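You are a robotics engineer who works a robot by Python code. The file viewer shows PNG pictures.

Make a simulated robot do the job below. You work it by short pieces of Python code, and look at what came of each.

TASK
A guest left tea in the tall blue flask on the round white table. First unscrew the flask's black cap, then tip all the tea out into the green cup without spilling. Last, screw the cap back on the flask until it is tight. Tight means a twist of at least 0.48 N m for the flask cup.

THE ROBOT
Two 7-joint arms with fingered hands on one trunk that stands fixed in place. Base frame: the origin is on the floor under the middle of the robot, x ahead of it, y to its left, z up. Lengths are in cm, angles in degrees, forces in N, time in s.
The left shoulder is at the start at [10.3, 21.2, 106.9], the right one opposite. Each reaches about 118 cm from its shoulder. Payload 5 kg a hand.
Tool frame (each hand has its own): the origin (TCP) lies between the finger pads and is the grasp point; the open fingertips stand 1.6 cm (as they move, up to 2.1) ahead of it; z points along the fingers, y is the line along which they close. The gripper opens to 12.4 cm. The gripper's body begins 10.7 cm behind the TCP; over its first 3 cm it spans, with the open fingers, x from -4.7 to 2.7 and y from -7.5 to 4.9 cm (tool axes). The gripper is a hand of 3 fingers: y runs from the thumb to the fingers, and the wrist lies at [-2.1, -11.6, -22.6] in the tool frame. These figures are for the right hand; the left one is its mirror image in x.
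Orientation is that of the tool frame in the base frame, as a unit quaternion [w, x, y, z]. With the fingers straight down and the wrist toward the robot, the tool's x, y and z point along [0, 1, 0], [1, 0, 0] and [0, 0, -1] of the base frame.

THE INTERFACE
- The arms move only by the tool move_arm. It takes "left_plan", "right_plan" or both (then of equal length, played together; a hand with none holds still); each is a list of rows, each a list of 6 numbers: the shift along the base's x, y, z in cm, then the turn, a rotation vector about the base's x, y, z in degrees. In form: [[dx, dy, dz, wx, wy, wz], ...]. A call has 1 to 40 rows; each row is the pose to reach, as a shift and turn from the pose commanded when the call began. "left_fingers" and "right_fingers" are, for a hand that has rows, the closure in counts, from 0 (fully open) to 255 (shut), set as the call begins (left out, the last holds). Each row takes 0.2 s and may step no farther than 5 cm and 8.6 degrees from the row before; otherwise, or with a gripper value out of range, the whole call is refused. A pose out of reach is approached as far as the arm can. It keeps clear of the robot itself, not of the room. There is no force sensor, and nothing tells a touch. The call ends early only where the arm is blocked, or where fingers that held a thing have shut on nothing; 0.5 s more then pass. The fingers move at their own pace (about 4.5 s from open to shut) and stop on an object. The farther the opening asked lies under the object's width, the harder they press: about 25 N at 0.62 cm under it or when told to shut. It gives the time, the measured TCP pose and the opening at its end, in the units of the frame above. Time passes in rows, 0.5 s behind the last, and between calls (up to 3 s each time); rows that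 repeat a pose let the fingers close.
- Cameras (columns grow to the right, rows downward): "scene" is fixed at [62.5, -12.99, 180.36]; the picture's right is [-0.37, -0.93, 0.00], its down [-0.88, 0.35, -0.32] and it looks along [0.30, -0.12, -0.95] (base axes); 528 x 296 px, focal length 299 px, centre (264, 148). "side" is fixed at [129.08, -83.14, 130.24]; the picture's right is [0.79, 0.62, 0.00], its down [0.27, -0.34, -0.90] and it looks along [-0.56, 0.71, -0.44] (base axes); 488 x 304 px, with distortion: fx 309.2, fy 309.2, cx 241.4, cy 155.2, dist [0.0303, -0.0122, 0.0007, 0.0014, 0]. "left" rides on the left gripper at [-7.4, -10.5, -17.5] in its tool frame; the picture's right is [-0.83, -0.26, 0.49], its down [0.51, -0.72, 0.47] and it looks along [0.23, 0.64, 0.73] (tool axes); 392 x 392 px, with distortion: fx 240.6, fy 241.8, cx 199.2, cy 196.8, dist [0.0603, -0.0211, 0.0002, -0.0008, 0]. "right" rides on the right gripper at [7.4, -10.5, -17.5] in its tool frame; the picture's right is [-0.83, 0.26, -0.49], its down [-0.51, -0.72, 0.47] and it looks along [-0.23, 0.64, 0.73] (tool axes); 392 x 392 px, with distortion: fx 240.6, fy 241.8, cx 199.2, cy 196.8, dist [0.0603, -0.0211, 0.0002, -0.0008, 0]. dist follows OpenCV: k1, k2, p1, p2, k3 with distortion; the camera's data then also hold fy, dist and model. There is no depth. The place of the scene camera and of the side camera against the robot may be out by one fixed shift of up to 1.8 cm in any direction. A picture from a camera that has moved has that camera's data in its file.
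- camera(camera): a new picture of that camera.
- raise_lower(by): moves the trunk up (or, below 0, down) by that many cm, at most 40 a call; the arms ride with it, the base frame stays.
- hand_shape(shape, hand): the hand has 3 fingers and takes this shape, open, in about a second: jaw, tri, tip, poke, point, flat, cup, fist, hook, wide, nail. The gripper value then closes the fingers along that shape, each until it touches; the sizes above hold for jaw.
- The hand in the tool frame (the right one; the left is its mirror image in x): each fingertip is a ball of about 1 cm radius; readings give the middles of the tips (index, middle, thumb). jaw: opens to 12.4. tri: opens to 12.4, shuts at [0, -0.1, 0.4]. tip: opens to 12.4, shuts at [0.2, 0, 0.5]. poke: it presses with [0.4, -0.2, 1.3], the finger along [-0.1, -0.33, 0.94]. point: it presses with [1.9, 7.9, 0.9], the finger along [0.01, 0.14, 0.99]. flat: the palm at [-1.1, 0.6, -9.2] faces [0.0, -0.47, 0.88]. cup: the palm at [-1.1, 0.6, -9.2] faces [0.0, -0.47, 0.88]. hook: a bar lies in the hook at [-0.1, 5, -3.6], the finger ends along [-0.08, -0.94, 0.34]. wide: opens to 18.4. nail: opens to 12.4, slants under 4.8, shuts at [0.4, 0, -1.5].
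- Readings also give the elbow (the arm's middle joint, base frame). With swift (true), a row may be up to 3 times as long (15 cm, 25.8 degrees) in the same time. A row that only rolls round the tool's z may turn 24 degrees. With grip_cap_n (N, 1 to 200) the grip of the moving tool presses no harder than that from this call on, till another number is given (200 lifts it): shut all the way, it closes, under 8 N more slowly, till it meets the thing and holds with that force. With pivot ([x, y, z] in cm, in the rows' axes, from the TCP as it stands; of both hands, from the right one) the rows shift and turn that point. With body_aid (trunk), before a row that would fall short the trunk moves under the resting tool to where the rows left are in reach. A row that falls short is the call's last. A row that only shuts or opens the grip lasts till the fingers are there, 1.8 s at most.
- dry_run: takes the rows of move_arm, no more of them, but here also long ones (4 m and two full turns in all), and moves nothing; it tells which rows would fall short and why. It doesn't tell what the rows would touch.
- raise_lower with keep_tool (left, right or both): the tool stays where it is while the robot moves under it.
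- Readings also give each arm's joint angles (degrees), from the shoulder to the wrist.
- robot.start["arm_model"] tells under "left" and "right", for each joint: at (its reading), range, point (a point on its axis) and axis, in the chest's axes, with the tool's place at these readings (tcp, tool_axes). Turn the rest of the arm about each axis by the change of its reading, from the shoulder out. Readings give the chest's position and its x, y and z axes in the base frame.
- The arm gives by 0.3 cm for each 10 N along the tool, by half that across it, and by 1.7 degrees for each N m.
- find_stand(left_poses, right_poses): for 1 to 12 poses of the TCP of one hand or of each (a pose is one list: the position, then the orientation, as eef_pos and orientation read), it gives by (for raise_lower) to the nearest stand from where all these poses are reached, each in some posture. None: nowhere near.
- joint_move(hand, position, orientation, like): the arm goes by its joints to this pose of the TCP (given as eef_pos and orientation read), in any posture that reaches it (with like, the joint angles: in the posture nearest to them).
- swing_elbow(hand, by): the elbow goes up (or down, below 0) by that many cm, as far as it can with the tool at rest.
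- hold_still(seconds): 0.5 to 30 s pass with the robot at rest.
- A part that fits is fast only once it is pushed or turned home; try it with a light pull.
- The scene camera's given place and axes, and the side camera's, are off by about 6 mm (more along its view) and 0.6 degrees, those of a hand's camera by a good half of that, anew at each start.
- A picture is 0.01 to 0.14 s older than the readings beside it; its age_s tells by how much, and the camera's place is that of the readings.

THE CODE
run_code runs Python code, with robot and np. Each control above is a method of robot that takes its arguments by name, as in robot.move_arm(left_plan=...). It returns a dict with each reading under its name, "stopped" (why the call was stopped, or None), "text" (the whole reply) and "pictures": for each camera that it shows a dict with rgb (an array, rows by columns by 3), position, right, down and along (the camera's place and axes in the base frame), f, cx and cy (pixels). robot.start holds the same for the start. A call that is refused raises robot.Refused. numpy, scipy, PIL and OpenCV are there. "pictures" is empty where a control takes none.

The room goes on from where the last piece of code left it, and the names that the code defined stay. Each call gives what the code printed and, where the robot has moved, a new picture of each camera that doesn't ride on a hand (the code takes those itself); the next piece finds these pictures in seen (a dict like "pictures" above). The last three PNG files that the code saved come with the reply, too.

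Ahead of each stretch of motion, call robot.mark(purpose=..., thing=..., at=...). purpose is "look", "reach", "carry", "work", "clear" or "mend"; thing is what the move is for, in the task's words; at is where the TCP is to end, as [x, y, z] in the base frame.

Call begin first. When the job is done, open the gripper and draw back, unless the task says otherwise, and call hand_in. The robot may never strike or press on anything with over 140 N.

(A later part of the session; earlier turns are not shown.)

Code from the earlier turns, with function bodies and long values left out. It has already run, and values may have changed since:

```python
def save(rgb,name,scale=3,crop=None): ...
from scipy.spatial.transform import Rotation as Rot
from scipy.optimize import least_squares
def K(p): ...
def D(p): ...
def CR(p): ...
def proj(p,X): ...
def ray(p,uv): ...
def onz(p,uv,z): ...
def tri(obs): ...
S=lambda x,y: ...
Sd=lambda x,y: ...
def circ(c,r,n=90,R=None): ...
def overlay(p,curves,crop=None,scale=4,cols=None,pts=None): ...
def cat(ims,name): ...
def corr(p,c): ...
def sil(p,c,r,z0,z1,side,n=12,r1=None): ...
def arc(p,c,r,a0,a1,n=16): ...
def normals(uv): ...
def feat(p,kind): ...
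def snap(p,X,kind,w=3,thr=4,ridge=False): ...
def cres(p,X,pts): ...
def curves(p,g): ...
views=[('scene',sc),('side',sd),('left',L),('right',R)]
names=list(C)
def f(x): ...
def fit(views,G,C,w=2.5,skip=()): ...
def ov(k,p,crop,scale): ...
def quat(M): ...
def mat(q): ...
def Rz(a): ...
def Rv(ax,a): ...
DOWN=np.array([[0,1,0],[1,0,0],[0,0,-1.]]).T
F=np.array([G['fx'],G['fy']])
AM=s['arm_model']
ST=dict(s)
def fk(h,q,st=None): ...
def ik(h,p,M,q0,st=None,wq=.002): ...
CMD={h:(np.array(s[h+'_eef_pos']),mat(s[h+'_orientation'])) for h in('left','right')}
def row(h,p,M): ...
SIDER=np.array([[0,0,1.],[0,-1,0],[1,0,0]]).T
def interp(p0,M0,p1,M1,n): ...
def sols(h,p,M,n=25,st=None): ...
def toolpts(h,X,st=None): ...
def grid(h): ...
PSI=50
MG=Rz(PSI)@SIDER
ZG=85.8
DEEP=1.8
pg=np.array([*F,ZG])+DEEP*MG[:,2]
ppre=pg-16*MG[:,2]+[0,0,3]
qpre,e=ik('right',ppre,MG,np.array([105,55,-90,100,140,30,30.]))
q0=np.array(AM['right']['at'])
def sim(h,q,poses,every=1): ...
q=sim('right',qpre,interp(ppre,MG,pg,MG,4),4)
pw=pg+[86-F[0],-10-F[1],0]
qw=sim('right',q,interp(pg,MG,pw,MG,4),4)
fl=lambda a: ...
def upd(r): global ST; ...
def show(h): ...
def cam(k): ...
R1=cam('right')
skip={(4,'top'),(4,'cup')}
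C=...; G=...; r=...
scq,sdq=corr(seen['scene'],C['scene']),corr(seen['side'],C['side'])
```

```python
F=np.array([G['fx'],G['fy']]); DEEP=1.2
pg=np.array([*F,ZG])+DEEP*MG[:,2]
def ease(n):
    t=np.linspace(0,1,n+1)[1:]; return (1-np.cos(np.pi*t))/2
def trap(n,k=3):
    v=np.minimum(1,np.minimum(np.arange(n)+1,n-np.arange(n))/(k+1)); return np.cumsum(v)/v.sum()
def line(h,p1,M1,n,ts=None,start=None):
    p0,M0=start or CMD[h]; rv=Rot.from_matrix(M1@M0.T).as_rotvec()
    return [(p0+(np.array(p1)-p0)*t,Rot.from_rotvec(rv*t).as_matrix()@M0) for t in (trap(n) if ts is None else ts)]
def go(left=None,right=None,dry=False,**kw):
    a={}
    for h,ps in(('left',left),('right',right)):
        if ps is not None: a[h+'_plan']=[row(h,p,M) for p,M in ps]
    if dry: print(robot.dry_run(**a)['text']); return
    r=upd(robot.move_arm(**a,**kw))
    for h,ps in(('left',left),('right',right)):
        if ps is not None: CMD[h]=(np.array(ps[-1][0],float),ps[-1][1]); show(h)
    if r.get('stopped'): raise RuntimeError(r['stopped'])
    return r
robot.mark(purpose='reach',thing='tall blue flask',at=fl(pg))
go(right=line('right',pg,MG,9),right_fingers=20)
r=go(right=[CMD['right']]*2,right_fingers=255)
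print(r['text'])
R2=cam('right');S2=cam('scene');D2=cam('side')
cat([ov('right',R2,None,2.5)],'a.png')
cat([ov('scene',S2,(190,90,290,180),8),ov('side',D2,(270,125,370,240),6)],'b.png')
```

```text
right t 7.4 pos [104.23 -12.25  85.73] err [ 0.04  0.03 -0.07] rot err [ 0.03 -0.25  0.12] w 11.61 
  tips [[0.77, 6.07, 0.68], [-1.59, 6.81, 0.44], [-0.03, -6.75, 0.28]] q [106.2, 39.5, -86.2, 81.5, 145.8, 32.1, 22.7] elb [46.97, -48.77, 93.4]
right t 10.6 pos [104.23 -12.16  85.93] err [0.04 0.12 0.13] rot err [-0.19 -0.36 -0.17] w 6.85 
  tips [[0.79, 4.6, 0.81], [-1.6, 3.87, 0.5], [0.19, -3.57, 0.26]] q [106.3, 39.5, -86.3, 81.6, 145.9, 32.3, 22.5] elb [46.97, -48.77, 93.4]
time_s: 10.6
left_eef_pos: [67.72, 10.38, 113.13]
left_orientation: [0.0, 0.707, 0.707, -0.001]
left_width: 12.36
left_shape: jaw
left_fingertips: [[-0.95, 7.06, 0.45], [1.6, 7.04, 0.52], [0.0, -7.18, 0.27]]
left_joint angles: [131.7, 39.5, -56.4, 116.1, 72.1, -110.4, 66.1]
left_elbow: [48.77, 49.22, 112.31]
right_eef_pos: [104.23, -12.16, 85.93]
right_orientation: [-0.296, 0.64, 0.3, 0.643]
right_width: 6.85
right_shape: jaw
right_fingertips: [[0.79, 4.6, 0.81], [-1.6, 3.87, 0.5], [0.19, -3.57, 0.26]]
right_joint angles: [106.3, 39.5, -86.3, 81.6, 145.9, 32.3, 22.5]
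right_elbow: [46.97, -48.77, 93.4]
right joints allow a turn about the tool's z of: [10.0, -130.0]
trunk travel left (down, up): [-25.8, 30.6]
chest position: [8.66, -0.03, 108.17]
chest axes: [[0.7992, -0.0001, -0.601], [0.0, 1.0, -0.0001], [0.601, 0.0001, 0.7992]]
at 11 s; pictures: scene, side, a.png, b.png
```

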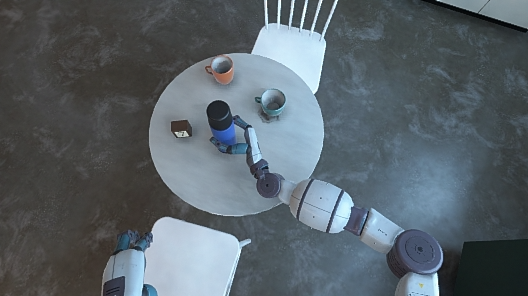

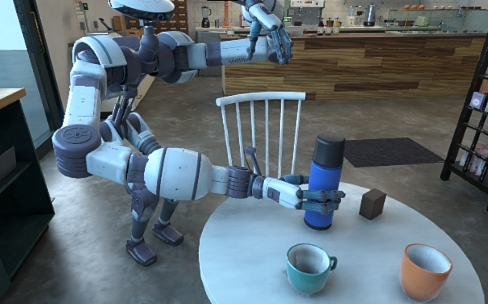

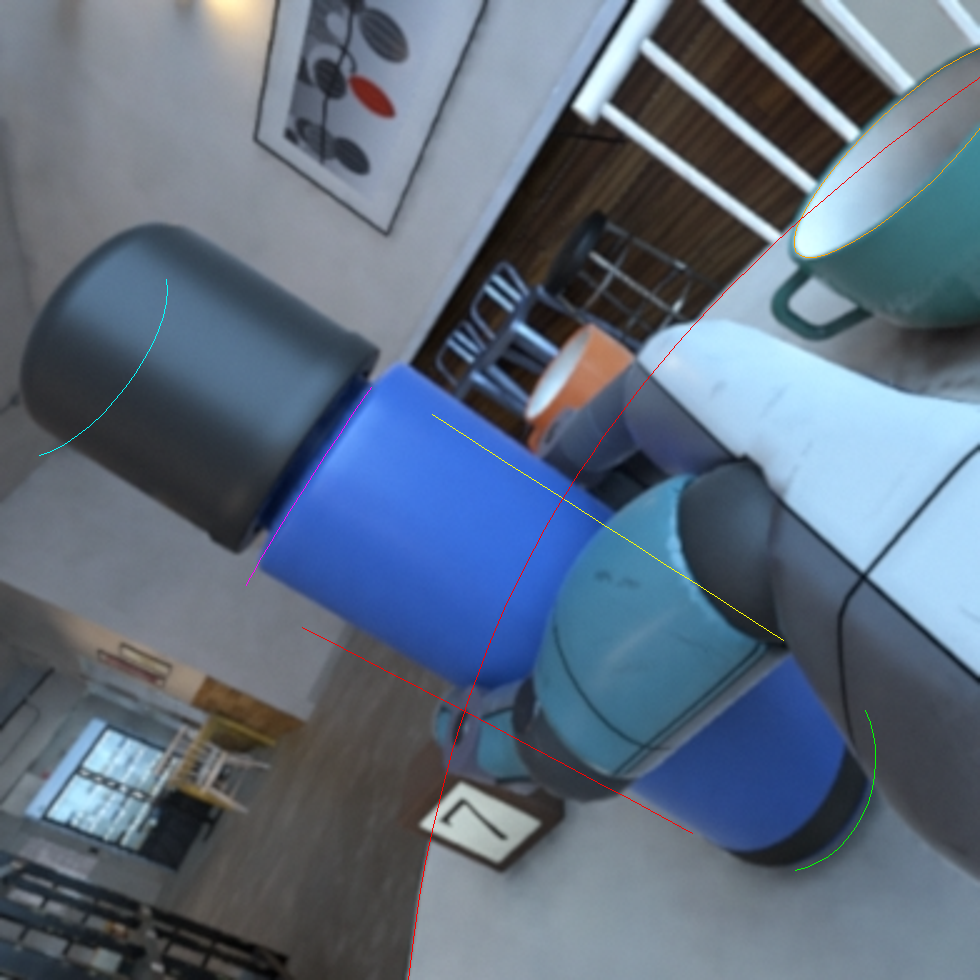

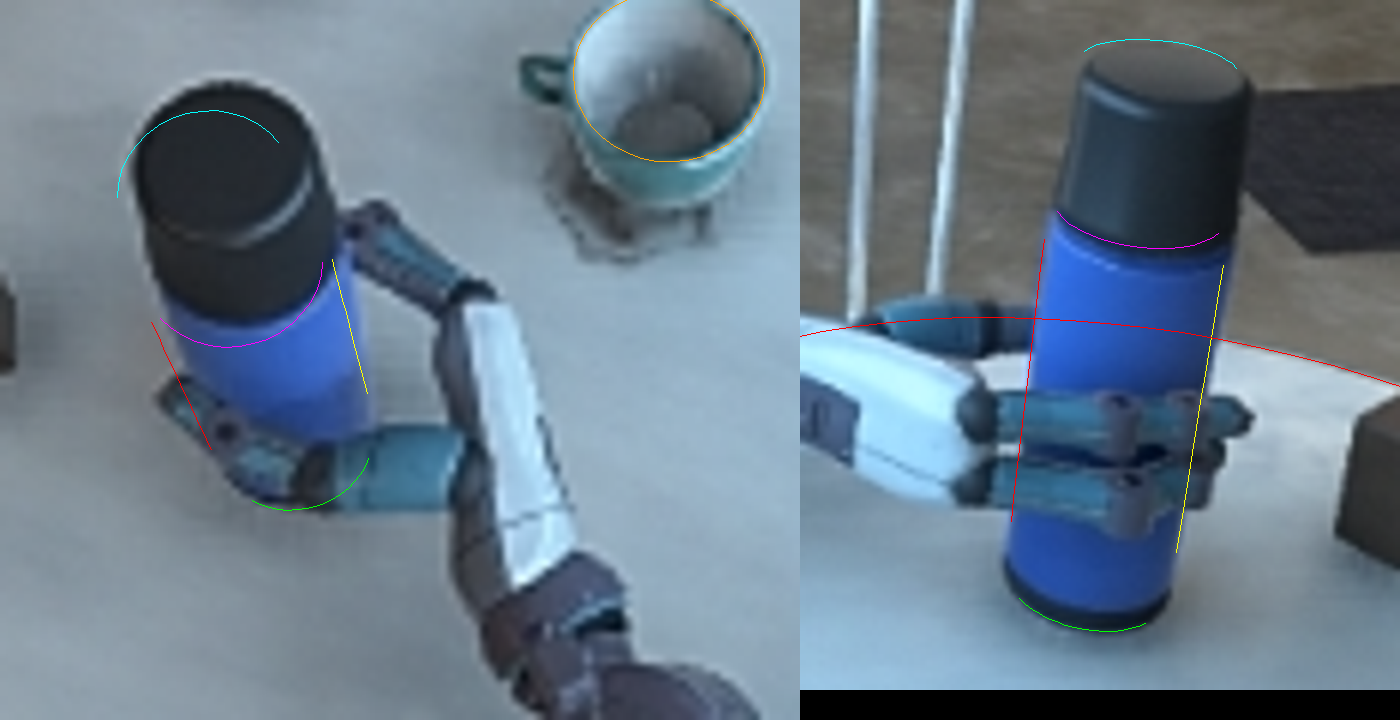

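```python
def basis(a):
    a=a/np.linalg.norm(a); return Rot.align_vectors([a],[[0,0,1]])[0].as_matrix()
def local(p,o,B):
    q=dict(p); q['position']=(p['position']-o)@B; q['right'],q['down'],q['along']=CR(p)@B; return q
def fcur(q,cap=True):
    c=[0,0]
    d={'sl':(sil(q,c,3.76,14,19,1),'blue'),'sr':(sil(q,c,3.76,14,19,-1),'blue'),'sl2':(sil(q,c,3.76,2,7.5,1),'blue'),'sr2':(sil(q,c,3.76,2,7.5,-1),'blue'),
       'base':(arc(q,c+[.15],3.71,-50,50),'gray')}
    if cap and q['position'][2]>35:
        d['capb']=(arc(q,c+[G['zc']-G['zt']],G['rc'],-70,70),'blue'); d['top']=(arc(q,c+[G['ztop']-G['zt']],G['rt'],105,255),'gray')
    return d
def posefit(pics,o,a,curf,ws=(6,4,2.5,2),skip=(),wt={'right':1,'left':1,'scene':1,'side':1}):
    x=np.r_[o,a[:2]/a[2]*57.3] ; 
    def oB(x): return x[:3],basis(np.r_[x[3:]/57.3,1])
    cp={k:corr(p,C[k]) for k,p in pics.items()}
    for w in ws:
        ms={}
        for k,p in cp.items():
            q=local(p,*oB(x)); ww=w*(2 if np.linalg.norm(q['position'][:2])<25 and k in('left','right') else .75)
            ms[k]={n:snap(q,X,kind,ww,thr=5) for n,(X,kind) in curf(q).items() if (k,n) not in skip}
        def f(x,raw=False):
            r={}
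            for k,p in cp.items():
                q=local(p,*oB(x)); cv=curf(q)
                for n,pts in ms[k].items(): r[k,n]=cres(q,cv[n][0],pts)*wt[k]
            return r if raw else np.concatenate(list(r.values()))
        x=least_squares(f,x,loss='cauchy',f_scale=.5).x
    res=f(x,True); print({k[0][:2]+k[1]:(len(v),round(float(np.median(v)),1)) for k,v in res.items() if len(v)})
    o,B=oB(x); return o,B[:,2]
def pov(k,p,o,a,curf,crop,scale):
    q=local(corr(p,C[k]),o,basis(a)); return overlay(q,[v[0] for v in curf(q).values()],crop,scale)
def allcams(): return {k:cam(k) for k in names}
def meas_pose(h): return np.array(ST[h+'_eef_pos']),mat(ST[h+'_orientation'])
PP=allcams()
o,a=posefit(PP,np.array([103.7,-13.4,74.3]),np.array([.04,-.04,1]),fcur,skip={('scene','base'),('scene','sl2'),('scene','sr2'),('right','sr2')})
print(o,a*57.3); pm,Mm=meas_pose('right'); print('tool',(o-pm)@Mm,a@Mm*57.3,(o+11.7*a-pm)@Mm)
cat([pov('right',PP['right'],o,a,fcur,None,2),pov('left',PP['left'],o,a,fcur,(250,30,392,165),5)],'a.png')
cat([pov('scene',PP['scene'],o,a,fcur,(190,90,290,180),8),pov('side',PP['side'],o,a,fcur,(270,125,370,240),6)],'b.png')
print(robot.camera(camera='right')['text'])
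```

```text
Traceback (most recent call last):
  File "code15", line 36, in <module>
    o,a=posefit(PP,np.array([103.7,-13.4,74.3]),np.array([.04,-.04,1]),fcur,skip={('scene','base'),('scene','sl2'),('scene','sr2'),('right','sr2')})
        ~~~~~~~^^^^^^^^^^^^^^^^^^^^^^^^^^^^^^^^^^^^^^^^^^^^^^^^^^^^^^^^^^^^^^^^^^^^^^^^^^^^^^^^^^^^^^^^^^^^^^^^^^^^^^^^^^^^^^^^^^^^^^^^^^^^^^^^^^^^^
  File "code15", line 28, in posefit
    x=least_squares(f,x,loss='cauchy',f_scale=.5).x
      ~~~~~~~~~~~~~^^^^^^^^^^^^^^^^^^^^^^^^^^^^^^
  File "code15", line 26, in f
    for n,pts in ms[k].items(): r[k,n]=cres(q,cv[n][0],pts)*wt[k]
                                              ~~^^^
KeyError: 'capb'
at 11 s; pictures: none, as the robot has not moved
```

```python
def basis(a):
    a=np.array(a,float);a=a/np.linalg.norm(a); x=np.array([1.,0,0])-a*a[0]; x/=np.linalg.norm(x); return np.array([x,np.cross(a,x),a]).T
def fcur(q,cap=True):
    c=[0,0]
    d={'sl':(sil(q,c,3.76,14,19,1),'blue'),'sr':(sil(q,c,3.76,14,19,-1),'blue'),'sl2':(sil(q,c,3.76,2,7.5,1),'blue'),'sr2':(sil(q,c,3.76,2,7.5,-1),'blue'),
       'base':(arc(q,c+[.15],3.71,-50,50),'gray')}
    if cap and q['name']!='right':
        d['capb']=(arc(q,c+[G['zc']-G['zt']],G['rc'],-70,70),'blue'); d['top']=(arc(q,c+[G['ztop']-G['zt']],G['rt'],105,255),'gray')
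    return d
def cam(k):
    r=robot.camera(camera=k); p=r['pictures'][k]; p['name']=k; return p
PP=allcams()
o,a=posefit(PP,np.array([103.7,-13.4,74.3]),np.array([.04,-.04,1]),fcur,skip={('scene','base'),('scene','sl2'),('scene','sr2'),('right','sr2')})
print(o,a*57.3); pm,Mm=meas_pose('right'); print('tool',(o-pm)@Mm,a@Mm*57.3,(o+11.7*a-pm)@Mm)
cat([pov('right',PP['right'],o,a,fcur,None,2),pov('left',PP['left'],o,a,fcur,(250,30,392,165),5)],'a.png')
cat([pov('scene',PP['scene'],o,a,fcur,(190,90,290,180),8),pov('side',PP['side'],o,a,fcur,(270,125,370,240),6)],'b.png')
print(robot.camera(camera='right')['text'])
```

```text
{'scsl': (7, -0.3), 'scsr': (12, 0.5), 'sccapb': (16, 0.2), 'sctop': (16, 0.1), 'sisl': (12, -0.2), 'sisr': (12, 0.3), 'sisl2': (5, -0.0), 'sisr2': (7, 0.2), 'sibase': (16, 0.3), 'sicapb': (16, -0.0), 'sitop': (9, 0.3), 'lesl': (10, 0.4), 'lesr': (12, 0.2), 'lesl2': (9, 0.1), 'lesr2': (10, -0.3), 'lebase': (16, 0.3), 'lecapb': (16, -0.1), 'letop': (10, 0.1), 'risl': (12, -1.9), 'risr': (12, 0.3), 'risl2': (11, -0.8), 'ribase': (11, -0.2)}
[103.37 -13.28  74.43] [ 1.83 -2.26 57.23]
tool [-11.5   -0.02  -1.43] [57.21  3.25 -0.46] [ 0.18  0.64 -1.52]
taken
at 11 s; pictures: a.png, b.png
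```

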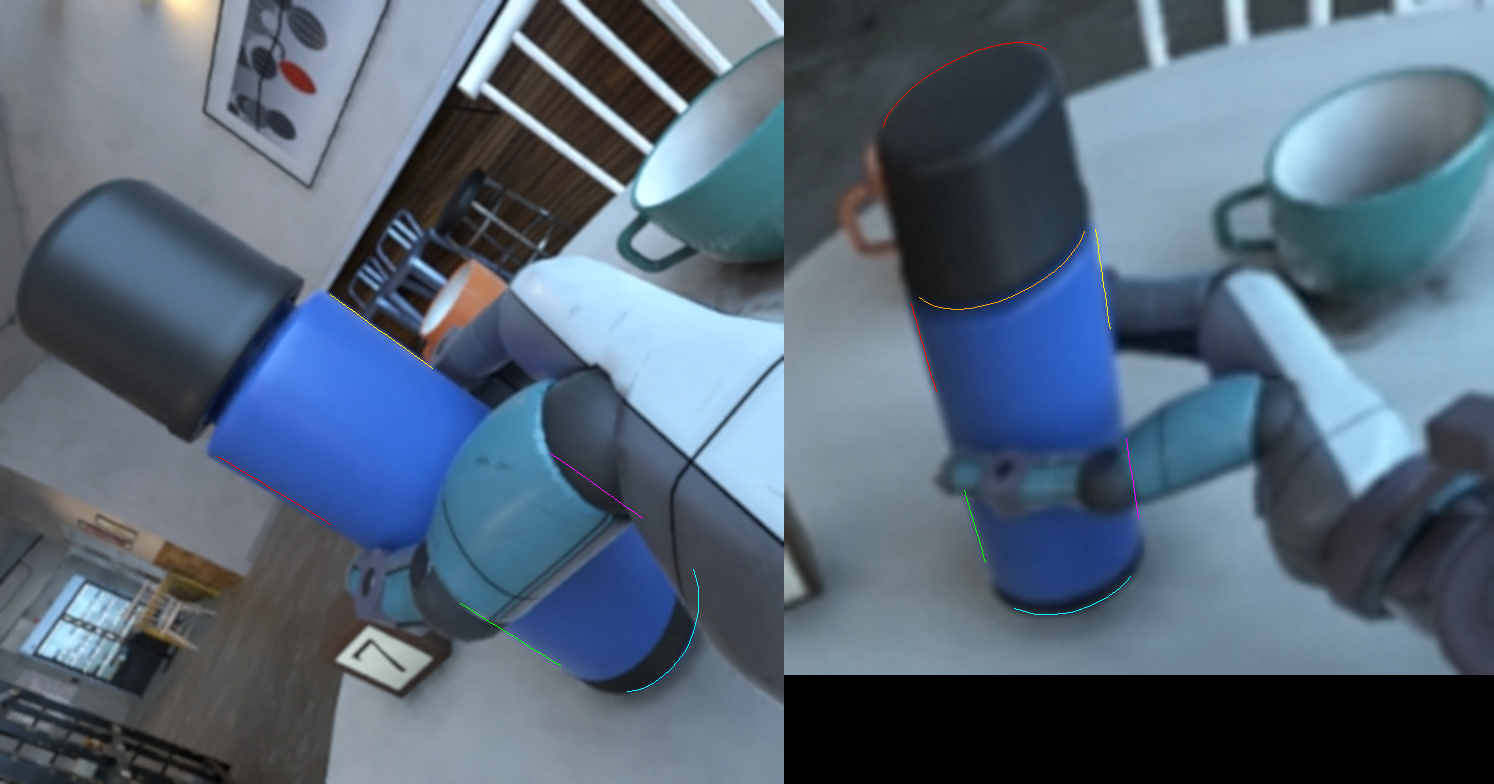

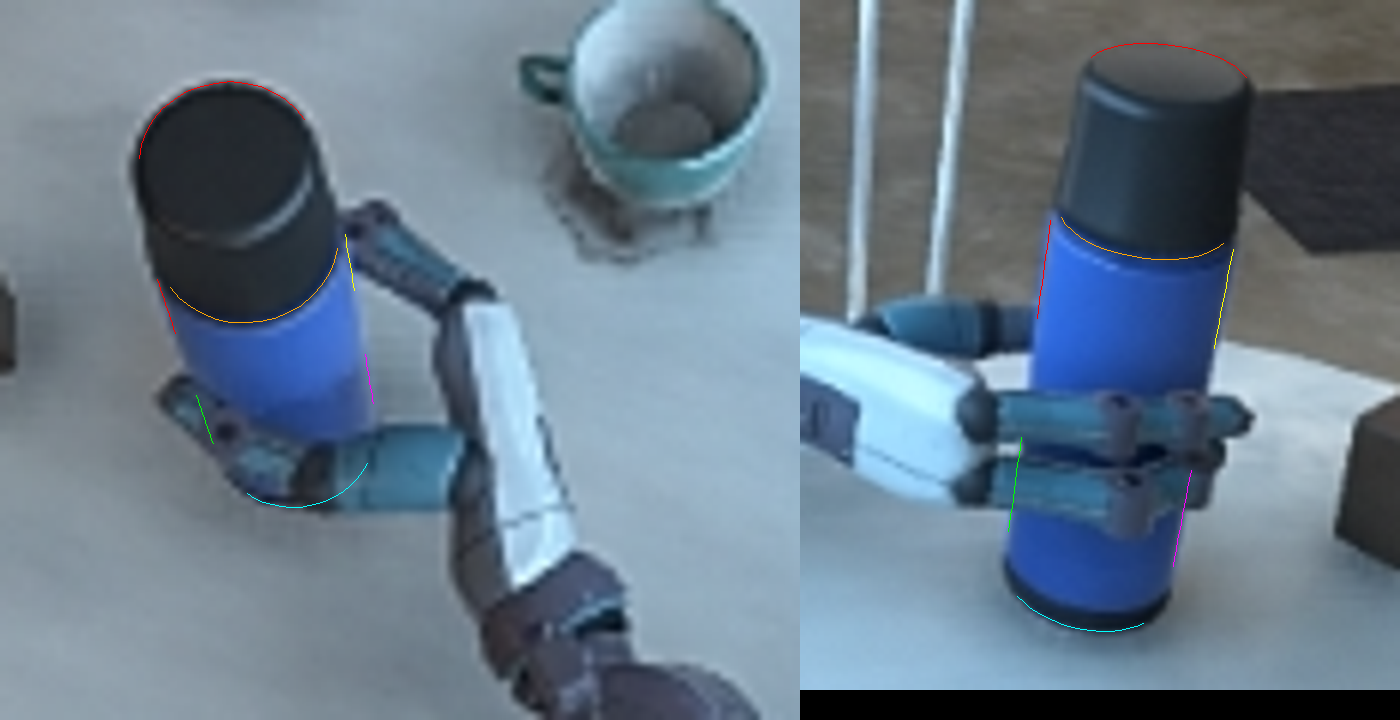

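```python
ot,at=(o-pm)@Mm,a@Mm
def flask_pose(xy,zb,psi):
    M=Rz(psi)@SIDER; ax=M@at
    M=Rot.align_vectors([[0,0,1]],[ax])[0].as_matrix()@M
    return np.array([*xy,zb])-M@ot,M
W=np.array([86.,-10.]); ZT=G['zt']
p1,M1=flask_pose(W,ZT+.9,35)
n=18; ps=line('right',p1,M1,n,ts=np.r_[0,0.01,trap(n-2,4)*.99+.01])
tt=np.linspace(0,1,n+1)[1:]
ps=[(p+[0,0,2.5*np.sin(np.pi*t**.75)],M) for (p,M),t in zip(ps,tt)]
robot.mark(purpose='carry',thing='tall blue flask',at=fl(p1-[0,0,.9]))
go(right=ps)
def flask_now():
    pm,Mm=meas_pose('right'); return pm+Mm@ot,Mm@at
def box(k,p,X,m=25):
    uv=proj(corr(p,C[k]),X);h,w=p['rgb'].shape[:2]
    lo=np.maximum(uv.min(0)-m,0).astype(int);hi=np.minimum(uv.max(0)+m,[w,h]).astype(int)
    return (int(lo[0]),int(lo[1]),int(hi[0]),int(hi[1]))
def check(curf=fcur,skip=(),use=names,ws=(4,2.5,2)):
    global PP
    PP=allcams()
    o,a=posefit({k:PP[k] for k in use},*flask_now(),curf,ws=ws,skip={('scene','base'),('scene','sl2'),('scene','sr2'),('right','sr2'),*skip})
    pm,Mm=meas_pose('right');print('base',o,'axis',a*57.3,'top',o+24*a,'| tool',(o-pm)@Mm,a@Mm*57.3)
    X=[o,o+30*a]
    cat([pov(k,PP[k],o,a,curf,None,2) for k in('right','left')],'a.png')
    cat([pov(k,PP[k],o,a,curf,box(k,PP[k],X,35),5) for k in('scene','side')],'b.png')
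    return o,a
o,a=check()
```

```text
right t 14.5 pos [86.87 -8.54 86.4 ] err [-0.01  0.07 -0.17] rot err [ 0.28 -0.1   0.34] w 5.04 
  tips [[0.67, 4.41, 0.6], [-1.49, 2.51, 0.41], [0.01, -2.55, 0.21]] q [104.0, 44.2, -91.5, 112.3, 152.9, 72.5, 8.0] elb [44.15, -51.8, 92.6]
{'scsr': (12, 0.7), 'sccapb': (12, 0.5), 'sctop': (16, 0.4), 'sisl': (8, -1.0), 'sisr': (10, -1.0), 'sisl2': (2, 0.8), 'sisr2': (1, -0.2), 'sibase': (13, 0.1), 'sicapb': (14, 0.0), 'sitop': (13, 0.2), 'lesr': (6, -0.2), 'lebase': (5, -0.6), 'lecapb': (13, 0.5), 'letop': (16, -0.3), 'risl': (8, -2.1), 'ribase': (6, 0.7)}
base [85.37 -8.2  74.7 ] axis [-0.48 -6.32 56.95] top [ 85.17 -10.84  98.55] | tool [-11.63  -1.78  -0.98] [56.59  7.93 -4.25]
at 14 s; pictures: scene, side, a.png, b.png
```

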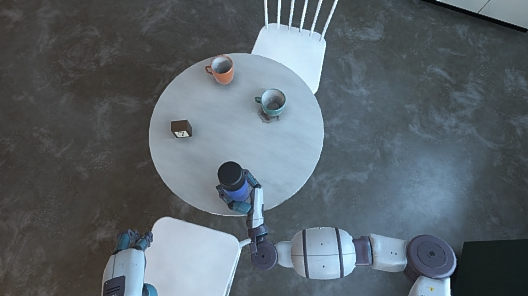

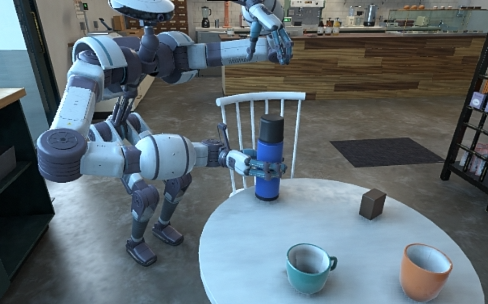

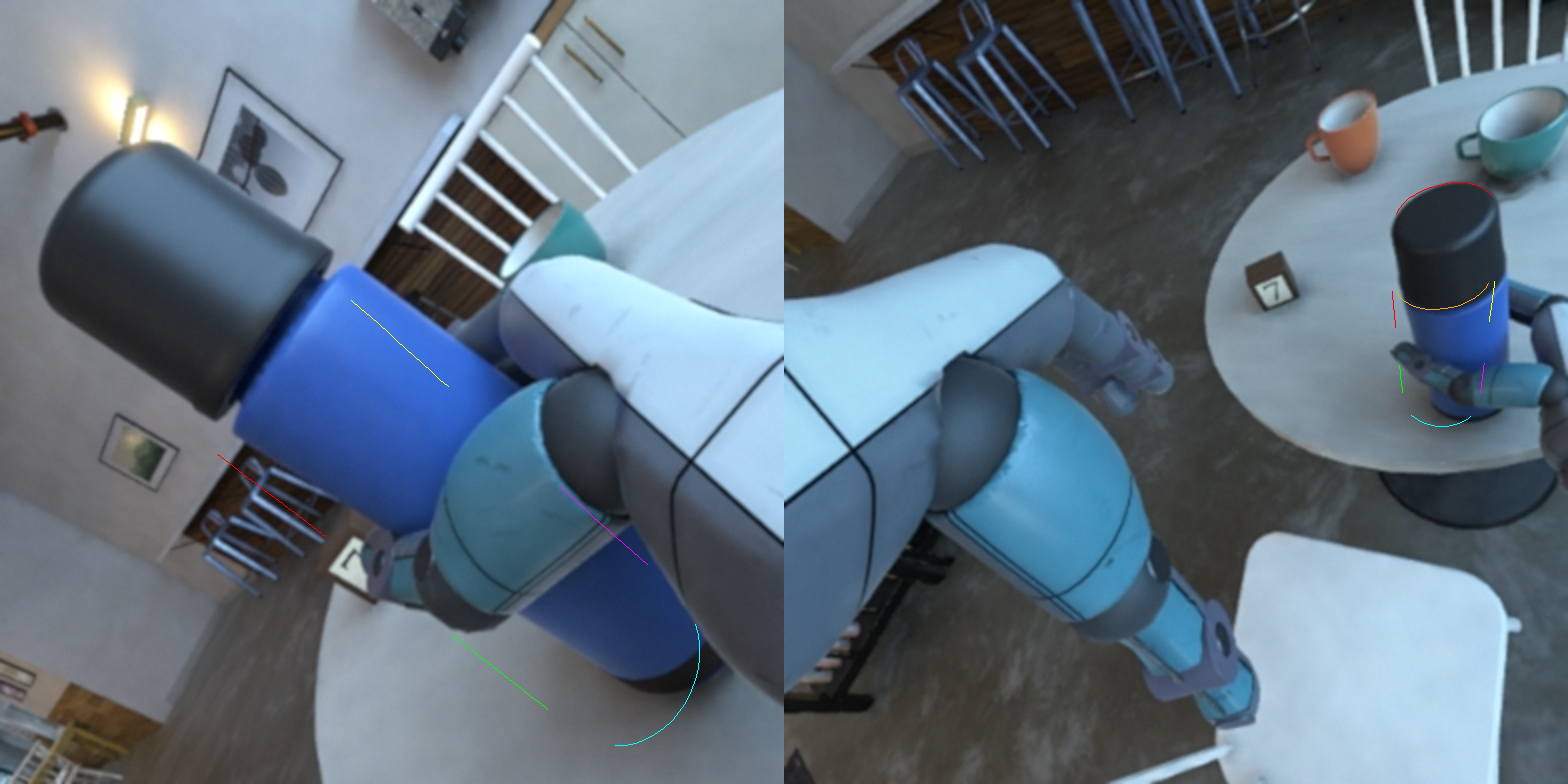

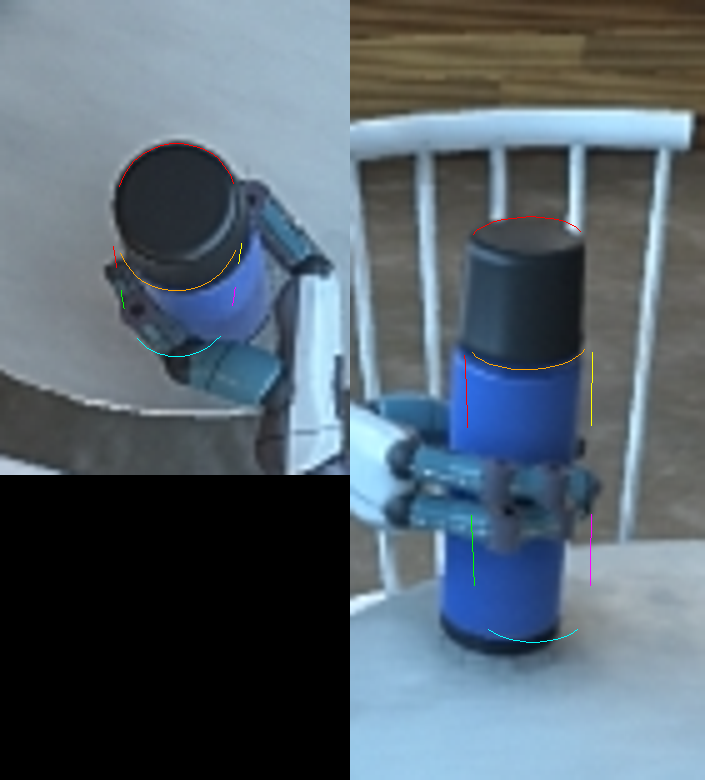

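```python
def check(curf=fcur,skip=(),use=names,ws=(4,2.5,2),init=None):
    global PP
    PP=allcams()
    o,a=posefit({k:PP[k] for k in use},*(init or flask_now()),curf,ws=ws,skip={('scene','base'),('scene','sl2'),('scene','sr2'),('right','sr2'),*skip})
    pm,Mm=meas_pose('right');print('base',o,'axis',a*57.3,'top',o+24*a,'| tool',(o-pm)@Mm,a@Mm*57.3,(o+11.6*a-pm)@Mm)
    X=[o,o+30*a]
    cat([pov(k,PP[k],o,a,curf,None,2) for k in('right','left')],'a.png')
    cat([pov(k,PP[k],o,a,curf,box(k,PP[k],X,35),5) for k in('scene','side')],'b.png')
    return o,a
o,a=check(ws=(8,6,4,2.5,2),init=(np.array([84.7,-11,75.]),np.array([0.02,0,1])),skip={('scene','sl')})
```

```text
{'scsr': (8, 0.2), 'sccapb': (16, -0.1), 'sctop': (16, 0.7), 'sisl': (12, 0.0), 'sisr': (12, 0.3), 'sisl2': (11, 0.0), 'sisr2': (12, 0.4), 'sibase': (16, -0.3), 'sicapb': (16, -0.1), 'sitop': (12, 0.4), 'lesl': (2, 0.3), 'lesr': (12, 0.0), 'lesl2': (3, -0.4), 'lebase': (16, 0.6), 'lecapb': (16, 0.5), 'letop': (16, -0.1), 'risl': (12, 0.2), 'risr': (12, 3.0), 'risl2': (9, 0.0), 'ribase': (7, -3.1)}
base [ 84.52 -11.17  74.45] axis [ 1.23  0.27 57.29] top [ 85.04 -11.06  98.44] | tool [-11.99   0.15  -3.39] [57.18  3.57  0.95] [-0.41  0.87 -3.2 ]
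at 14 s; pictures: a.png, b.png
```

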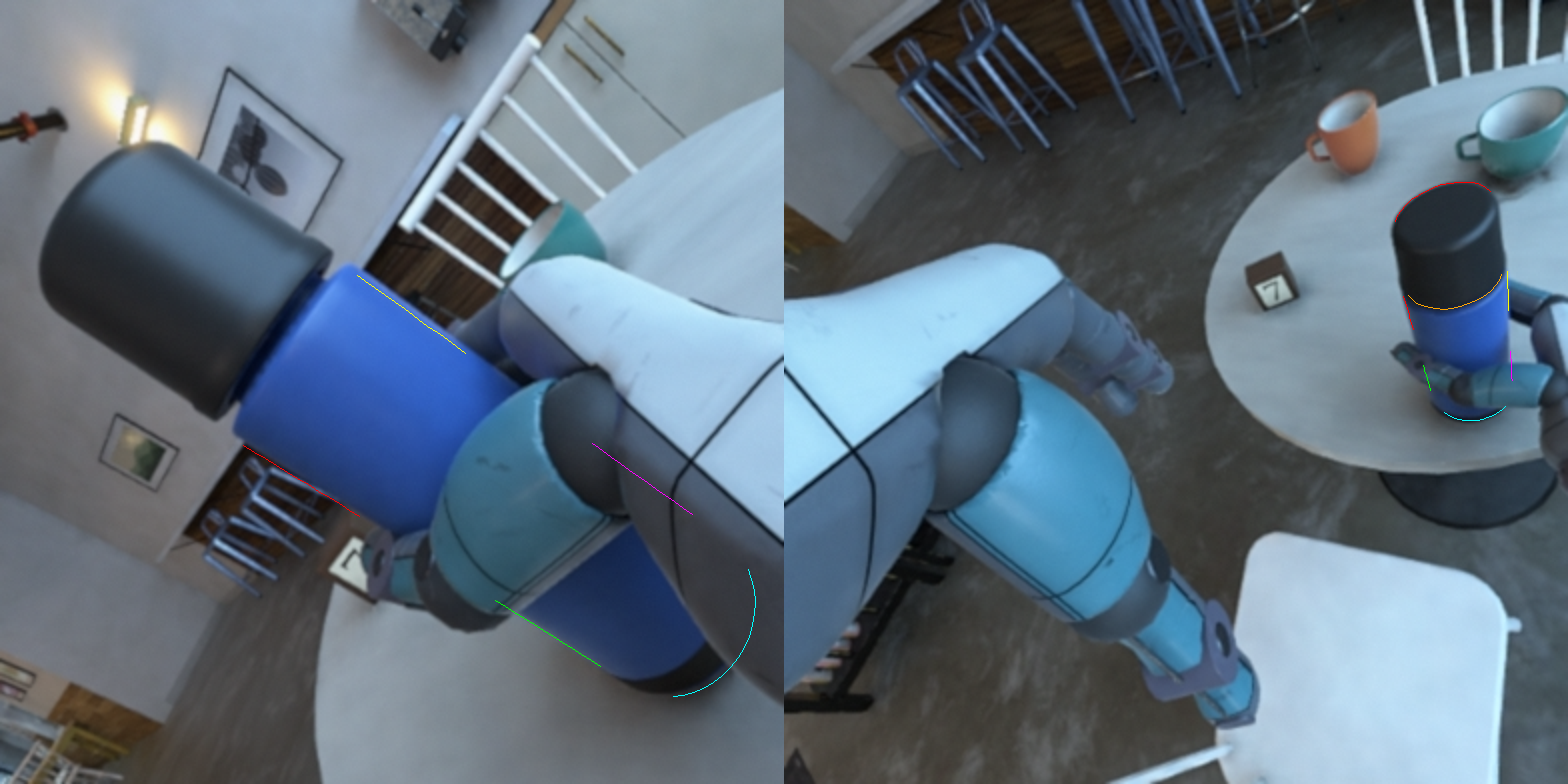

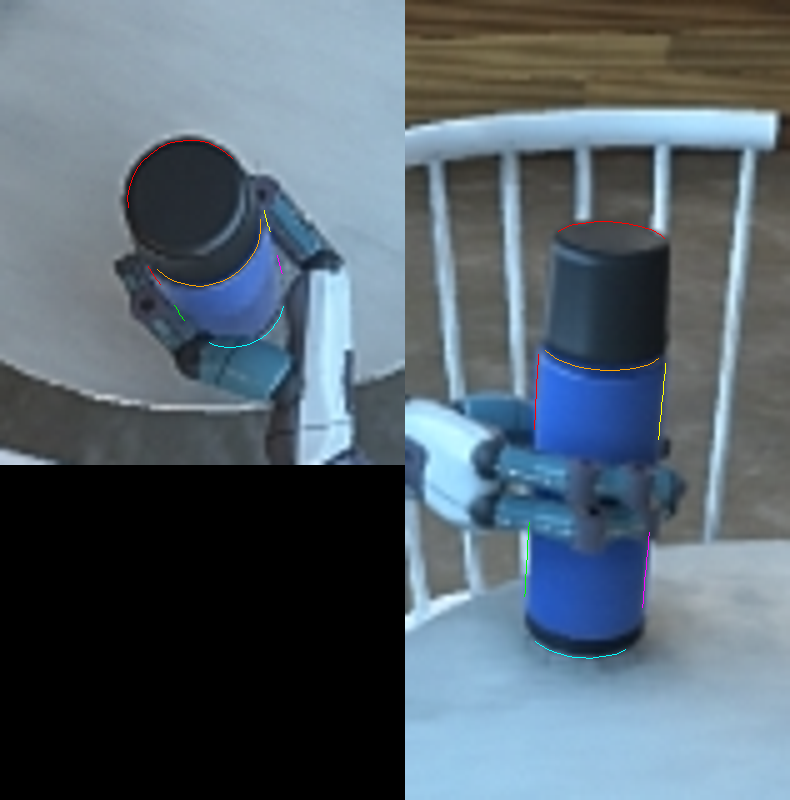

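```python
pm,Mm=meas_pose('right'); ot,at=(o-pm)@Mm,a@Mm
Rc=Rot.align_vectors([[0,0,1]],[a])[0].as_matrix()
pc,Mc=CMD['right']; piv=o
p1=piv+Rc@(pc-piv)+[0,0,-.4]; M1=Rc@Mc
robot.mark(purpose='carry',thing='tall blue flask',at=fl(p1))
go(right=line('right',p1,M1,3))
o,a=check(skip={('scene','sl')})
Wc=(o+24*a)[:2]
go(left=[([*Wc,106],Rz(-125)@DOWN),([*Wc,98.7],Rz(-125)@DOWN)]+[([*Wc,98.7],Rz(t)@DOWN) for t in range(-105,116,20)],dry=True)
q=sim('left',np.array(ST['left_joint angles']),interp(*CMD['left'],[*Wc,106],Rz(-125)@DOWN,8)+[([*Wc,98.7],Rz(t)@DOWN) for t in range(-125,116,10)],3)
```

```text
right t 15.4 pos [86.57 -8.66 86.14] err [-0.05  0.01 -0.09] rot err [-0.05  0.24 -0.15] w 4.9 
  tips [[0.85, 4.33, 0.6], [-1.47, 2.47, 0.4], [-0.09, -2.63, 0.22]] q [103.3, 44.0, -91.5, 112.3, 151.4, 73.3, 8.6] elb [44.16, -51.75, 91.99]
{'scsr': (11, 0.3), 'sccapb': (16, 0.2), 'sctop': (16, 0.5), 'sisl': (12, -0.0), 'sisr': (12, 0.4), 'sisl2': (11, 0.0), 'sisr2': (12, 0.3), 'sibase': (16, 0.0), 'sicapb': (16, -0.2), 'sitop': (9, 0.5), 'lesl': (3, 0.7), 'lesr': (12, 0.3), 'lesl2': (5, -0.3), 'lebase': (15, 0.6), 'lecapb': (16, 0.6), 'letop': (16, -0.5), 'risl': (12, 0.1), 'risr': (12, 2.3), 'risl2': (9, 0.2), 'ribase': (6, -2.9)}
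base [ 84.41 -11.25  74.18] axis [ 0.23  0.39 57.3 ] top [ 84.51 -11.08  98.18] | tool [-11.97   0.13  -3.35] [57.19  3.44  0.89] [-0.39  0.83 -3.17]
every row is in reach
left fingertips at the last pose, as now bent (base frame): [[82.3, -4.3, 98.4], [80.1, -5.4, 98.3], [87.6, -17.7, 98.6]]
[ 69.84   7.69 112.22] [ 129.   38.  -55.  113.   74. -102.   51.] 0.0 elb [ 50.  49. 110.] wr [ 59.  13. 135.]
[ 76.13  -0.36 109.56] [123.  28. -52.  94.  87. -90.   1.] 0.0 elb [ 54.  41. 106.] wr [ 73.  11. 132.]
[ 82.41  -8.4  106.89] [ 125.    9.  -51.   60.  100. -102.  -53.] 0.0 elb [ 58.  26. 108.] wr [ 88.   2. 129.]
[ 84.51 -11.08  98.7 ] [ 121.    5.  -53.   54.   98. -101.  -63.] 0.0 elb [ 58.  23. 104.] wr [ 91.  -2. 121.]
[ 84.51 -11.08  98.7 ] [118.  12. -53.  70.  88. -87. -31.] 0.0 elb [ 57.  28. 101.] wr [ 86.   1. 121.]
[ 84.51 -11.08  98.7 ] [117.  16. -56.  82.  72. -82.   4.] 0.0 elb [ 57.  32. 101.] wr [ 80.  -0. 121.]
[ 84.51 -11.08  98.7 ] [118.  16. -60.  89.  55. -89.  37.] 0.0 elb [ 57.  31. 101.] wr [ 75.  -4. 121.]
[ 84.51 -11.08  98.7 ] [ 120.   11.  -63.   88.   44. -103.   65.] 0.0 elb [ 58.  27. 103.] wr [ 73. -10. 121.]
[ 84.51 -11.08  98.7 ] [ 128.    7.  -74.   80.   50. -114.   94.] 0.0 elb [ 58.  24. 109.] wr [ 74. -16. 121.]
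[ 84.51 -11.08  98.7 ] [ 143.    1.  -96.   67.   77. -114.  124.] 0.0 elb [ 57.  18. 120.] wr [ 78. -21. 121.]
[ 84.51 -11.08  98.7 ] [ 151.  -10. -118.   50.  107. -114.  143.] 0.0 elb [ 54.  10. 124.] wr [ 83. -23. 121.]
[ 84.51 -11.08  98.7 ] [ 154.  -20. -146.   36.  140. -114.  149.] 0.06 elb [ 51.   3. 124.] wr [ 87. -22. 121.]
at 15 s; pictures: scene, side, a.png, b.png
```

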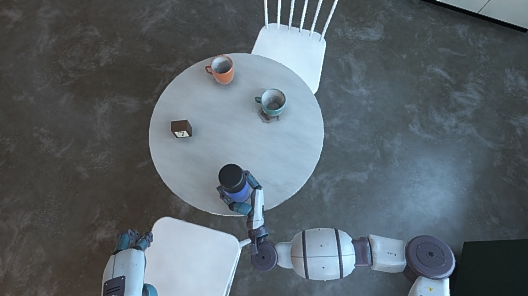

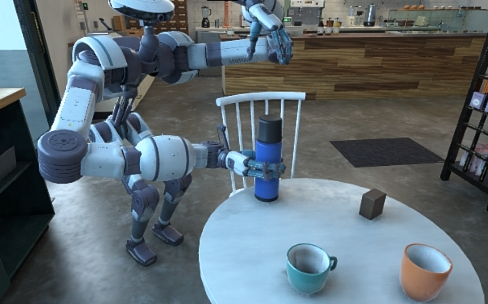

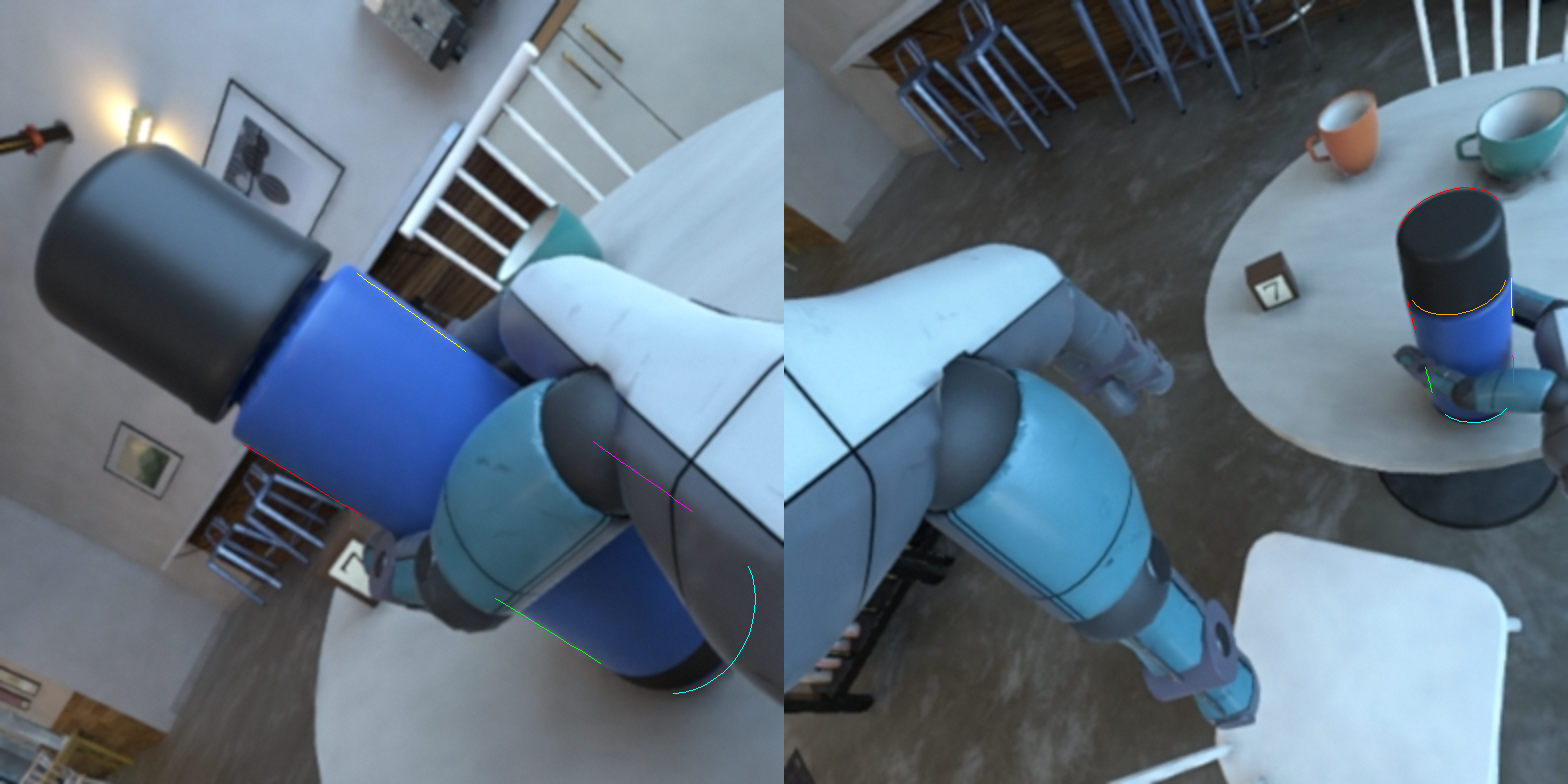

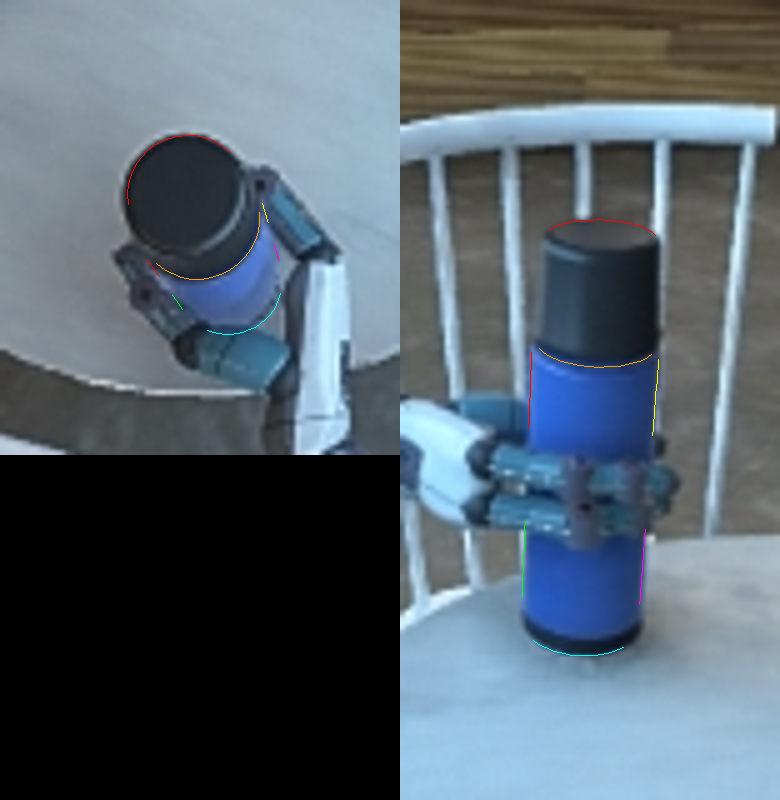

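```python
def ike(h,p,M,q0,ez):
    lo,hi=np.array(AM[h]['range']).T
    def f(q):
        pp,MM,pts=fk(h,q); return np.r_[pp-p,np.degrees(Rot.from_matrix(MM@M.T).as_rotvec())*.5,.05*(pts[3][2]-ez),.0005*(q-q0)]
    r=least_squares(f,np.clip(q0,lo+1.1,hi-1.1),bounds=(lo+1,hi-1)); return r.x,np.linalg.norm(r.fun[:6])
for ez in(112,118,123):
    q=np.array([135,5,-80,54,120,-100,-50.]);print('ez',ez)
    for t in range(-125,116,30):
        q,e=ike('left',np.array([*Wc,98.7]),Rz(t)@DOWN,q,ez);print(t,q.round(),round(e,2),fk('left',q)[2][3].round())
qa,e=ike('left',np.array([*Wc,107]),Rz(-115)@DOWN,np.array([135,5,-80,54,120,-100,-50.]),124);print(qa)
q0=np.array(ST['left_joint angles'])
for t in np.linspace(0,1,6):
    q=q0+(qa-q0)*t;p,M,pts=fk('left',q);print(round(t,1),p,M[:,2],'elb',pts[3],'wr',pts[5])
q=sim('left',qa,[([*Wc,98.7],Rz(t)@DOWN) for t in list(range(-115,86,10))+list(range(75,-116,-10))],4)
```

```text
ez 112
-125 [132.   6. -78.  47. 123. -96. -78.] 0.0 [ 58.  23. 112.]
-95 [133.  16. -81.  65. 116. -76. -46.] 0.0 [ 57.  31. 112.]
-65 [133.  21. -81.  79.  98. -65.  -7.] 0.0 [ 56.  35. 112.]
-35 [133.  22. -81.  87.  75. -70.  33.] 0.0 [ 56.  36. 112.]
-5 [133.  17. -80.  89.  61. -86.  65.] 0.0 [ 57.  32. 112.]
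25 [ 132.   11.  -80.   84.   56. -105.   90.] 0.0 [ 58.  26. 112.]
55 [ 139.    4.  -89.   72.   68. -114.  116.] 0.02 [ 57.  21. 117.]
85 [ 148.   -6. -109.   56.   96. -114.  138.] 0.03 [ 55.  13. 123.]
115 [ 154.  -20. -146.   36.  140. -114.  149.] 0.07 [ 51.   3. 124.]
ez 118
-125 [ 141.    6. -101.   47.  143.  -89.  -84.] 0.0 [ 57.  23. 118.]
-95 [141.  16. -97.  65. 132. -68. -51.] 0.0 [ 56.  31. 118.]
-65 [141.  22. -95.  79. 109. -57.  -9.] 0.0 [ 55.  35. 118.]
-35 [141.  22. -93.  87.  83. -62.  35.] 0.0 [ 55.  36. 118.]
-5 [141.  18. -91.  89.  69. -78.  69.] 0.0 [ 56.  33. 118.]
25 [141.  11. -91.  84.  66. -97.  94.] 0.0 [ 57.  27. 118.]
55 [ 141.    4.  -92.   72.   70. -112.  116.] 0.0 [ 57.  21. 118.]
85 [ 149.   -6. -109.   56.   96. -114.  138.] 0.01 [ 55.  13. 123.]
115 [ 154.  -20. -146.   36.  140. -114.  149.] 0.06 [ 51.   3. 124.]
ez 123
-125 [ 149.    3. -121.   47.  163.  -85.  -92.] 0.0 [ 56.  21. 123.]
-95 [ 149.   14. -111.   65.  146.  -63.  -58.] 0.0 [ 55.  30. 123.]
-65 [ 149.   20. -106.   79.  119.  -50.  -13.] 0.0 [ 53.  35. 123.]
-35 [ 149.   21. -103.   87.   90.  -54.   35.] 0.0 [ 53.  35. 123.]
-5 [ 148.   17. -101.   89.   75.  -72.   71.] 0.0 [ 54.  32. 123.]
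25 [ 148.   11. -100.   84.   74.  -90.   97.] 0.0 [ 55.  26. 123.]
55 [ 148.    3. -102.   72.   81. -105.  118.] 0.0 [ 56.  20. 123.]
85 [ 149.   -6. -109.   56.   96. -114.  138.] 0.0 [ 55.  13. 123.]
115 [ 154.  -20. -146.   36.  140. -114.  149.] 0.06 [ 51.   3. 124.]
[ 149.08    6.8  -106.25   47.52  150.91  -86.07  -75.82]
0.0 [ 67.81  10.25 113.09] [ 0.  0. -1.] elb [ 48.89  49.21 112.13] wr [ 56.23  12.37 135.64]
0.2 [ 68.7    5.7  108.95] [-0.25  0.24 -0.94] elb [ 51.65  44.36 114.34] wr [ 65.78   7.34 134.17]
0.4 [ 70.35   1.61 106.51] [-0.32  0.38 -0.87] elb [ 53.65  39.27 116.74] wr [ 74.2    2.94 131.62]
0.6 [ 73.43  -2.51 105.12] [-0.29  0.38 -0.88] elb [ 54.88  34.02 119.21] wr [ 81.37  -0.08 129.17]
0.8 [ 78.14  -6.79 104.92] [-0.19  0.24 -0.95] elb [ 55.36  28.7  121.65] wr [ 87.17  -1.46 128.1 ]
1.0 [ 84.5  -11.08 107.  ] [ 0.  0. -1.] elb [ 55.11  23.39 123.97] wr [ 91.34  -1.51 129.56]
[ 84.51 -11.08  98.7 ] [ 145.    9. -108.   54.  149.  -79.  -77.] 0.0 elb [ 56.  25. 121.] wr [ 91.  -2. 121.]
[ 84.51 -11.08  98.7 ] [ 156.   16. -121.   75.  146.  -47.  -38.] 0.0 elb [ 52.  31. 128.] wr [ 84.   1. 121.]
[ 84.51 -11.08  98.7 ] [ 169.   10. -135.   87.  121.  -31.   26.] 0.01 elb [ 47.  27. 137.] wr [ 76.  -3. 121.]
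[ 84.51 -11.08  98.7 ] [ 169.    5. -131.   88.   98.  -53.   82.] 0.0 elb [ 47.  23. 137.] wr [ 73. -10. 121.]
[ 84.51 -11.08  98.7 ] [ 168.   -6. -134.   77.  109.  -75.  110.] 0.0 elb [ 48.  14. 136.] wr [ 75. -18. 121.]
[ 84.51 -11.08  98.7 ] [ 161.  -14. -138.   56.  124.  -99.  132.] 0.0 elb [ 50.   7. 131.] wr [ 81. -22. 121.]
[ 84.51 -11.08  98.7 ] [ 168.   -5. -133.   77.  108.  -76.  110.] 0.0 elb [ 48.  14. 136.] wr [ 75. -18. 121.]
[ 84.51 -11.08  98.7 ] [ 168.    6. -129.   88.   96.  -55.   83.] 0.0 elb [ 48.  23. 136.] wr [ 73. -10. 121.]
[ 84.51 -11.08  98.7 ] [ 159.   18. -118.   87.  101.  -43.   34.] 0.0 elb [ 51.  33. 130.] wr [ 76.  -3. 121.]
[ 84.51 -11.08  98.7 ] [143.  20. -98.  75. 120. -57. -25.] 0.0 elb [ 55.  34. 119.] wr [ 84.   1. 121.]
[ 84.51 -11.08  98.7 ] [136.  10. -89.  54. 131. -85. -70.] 0.0 elb [ 57.  26. 115.] wr [ 91.  -2. 121.]
at 15 s; pictures: none, as the robot has not moved
```

```python
Y0=-120
pa=np.array([*Wc,110.]);Ma=Rz(Y0)@DOWN
qa,e=ike('left',pa,Ma,qa,124);print(qa,e)
robot.mark(purpose='reach',thing="flask's black cap",at=fl([*Wc,98.6]))
r=upd(robot.joint_move(hand='left',position=fl(pa),orientation=quat(Ma),like=fl(qa)));CMD['left']=(pa,Ma);show('left');show('right')
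o,a=check(skip={('scene','sl')},use=['side','left','right'])
```

```text
[ 148.87    3.65 -103.04   40.33  149.67  -93.86  -79.55] 1.863557495875308e-05
left t 19.5 pos [ 84.52 -11.12 109.99] err [ 0.01 -0.04 -0.01] rot err [ 0.11 -0.03 -0.02] w 12.38 
  tips [[-0.95, 7.06, 0.45], [1.6, 7.04, 0.52], [0.0, -7.18, 0.27]] q [146.3, 3.9, -95.3, 40.0, 142.3, -95.6, -77.3] elb [55.83, 20.94, 122.47]
right t 19.5 pos [86.58 -8.69 86.12] err [-0.04 -0.02 -0.11] rot err [-0.05  0.24 -0.15] w 4.87 
  tips [[0.85, 4.33, 0.6], [-1.53, 2.46, 0.41], [-0.05, -2.6, 0.27]] q [103.6, 44.1, -91.7, 112.3, 151.5, 73.4, 8.6] elb [43.86, -51.7, 91.85]
{'sisl': (12, 0.1), 'sisr': (12, 0.4), 'sisl2': (11, -0.2), 'sisr2': (12, 0.1), 'sibase': (16, 0.3), 'sicapb': (16, -0.1), 'sitop': (9, -0.1), 'letop': (8, 0.0), 'risl': (12, -2.2), 'risr': (12, 0.4), 'risl2': (9, -0.2), 'ribase': (7, -0.1)}
base [ 84.41 -11.19  74.34] axis [ 0.72 -0.47 57.29] top [ 84.71 -11.39  98.34] | tool [-11.78   0.07  -3.31] [57.12  4.42  0.8 ] [-0.22  0.96 -3.15]
at 20 s; pictures: scene, side, a.png, b.png
```

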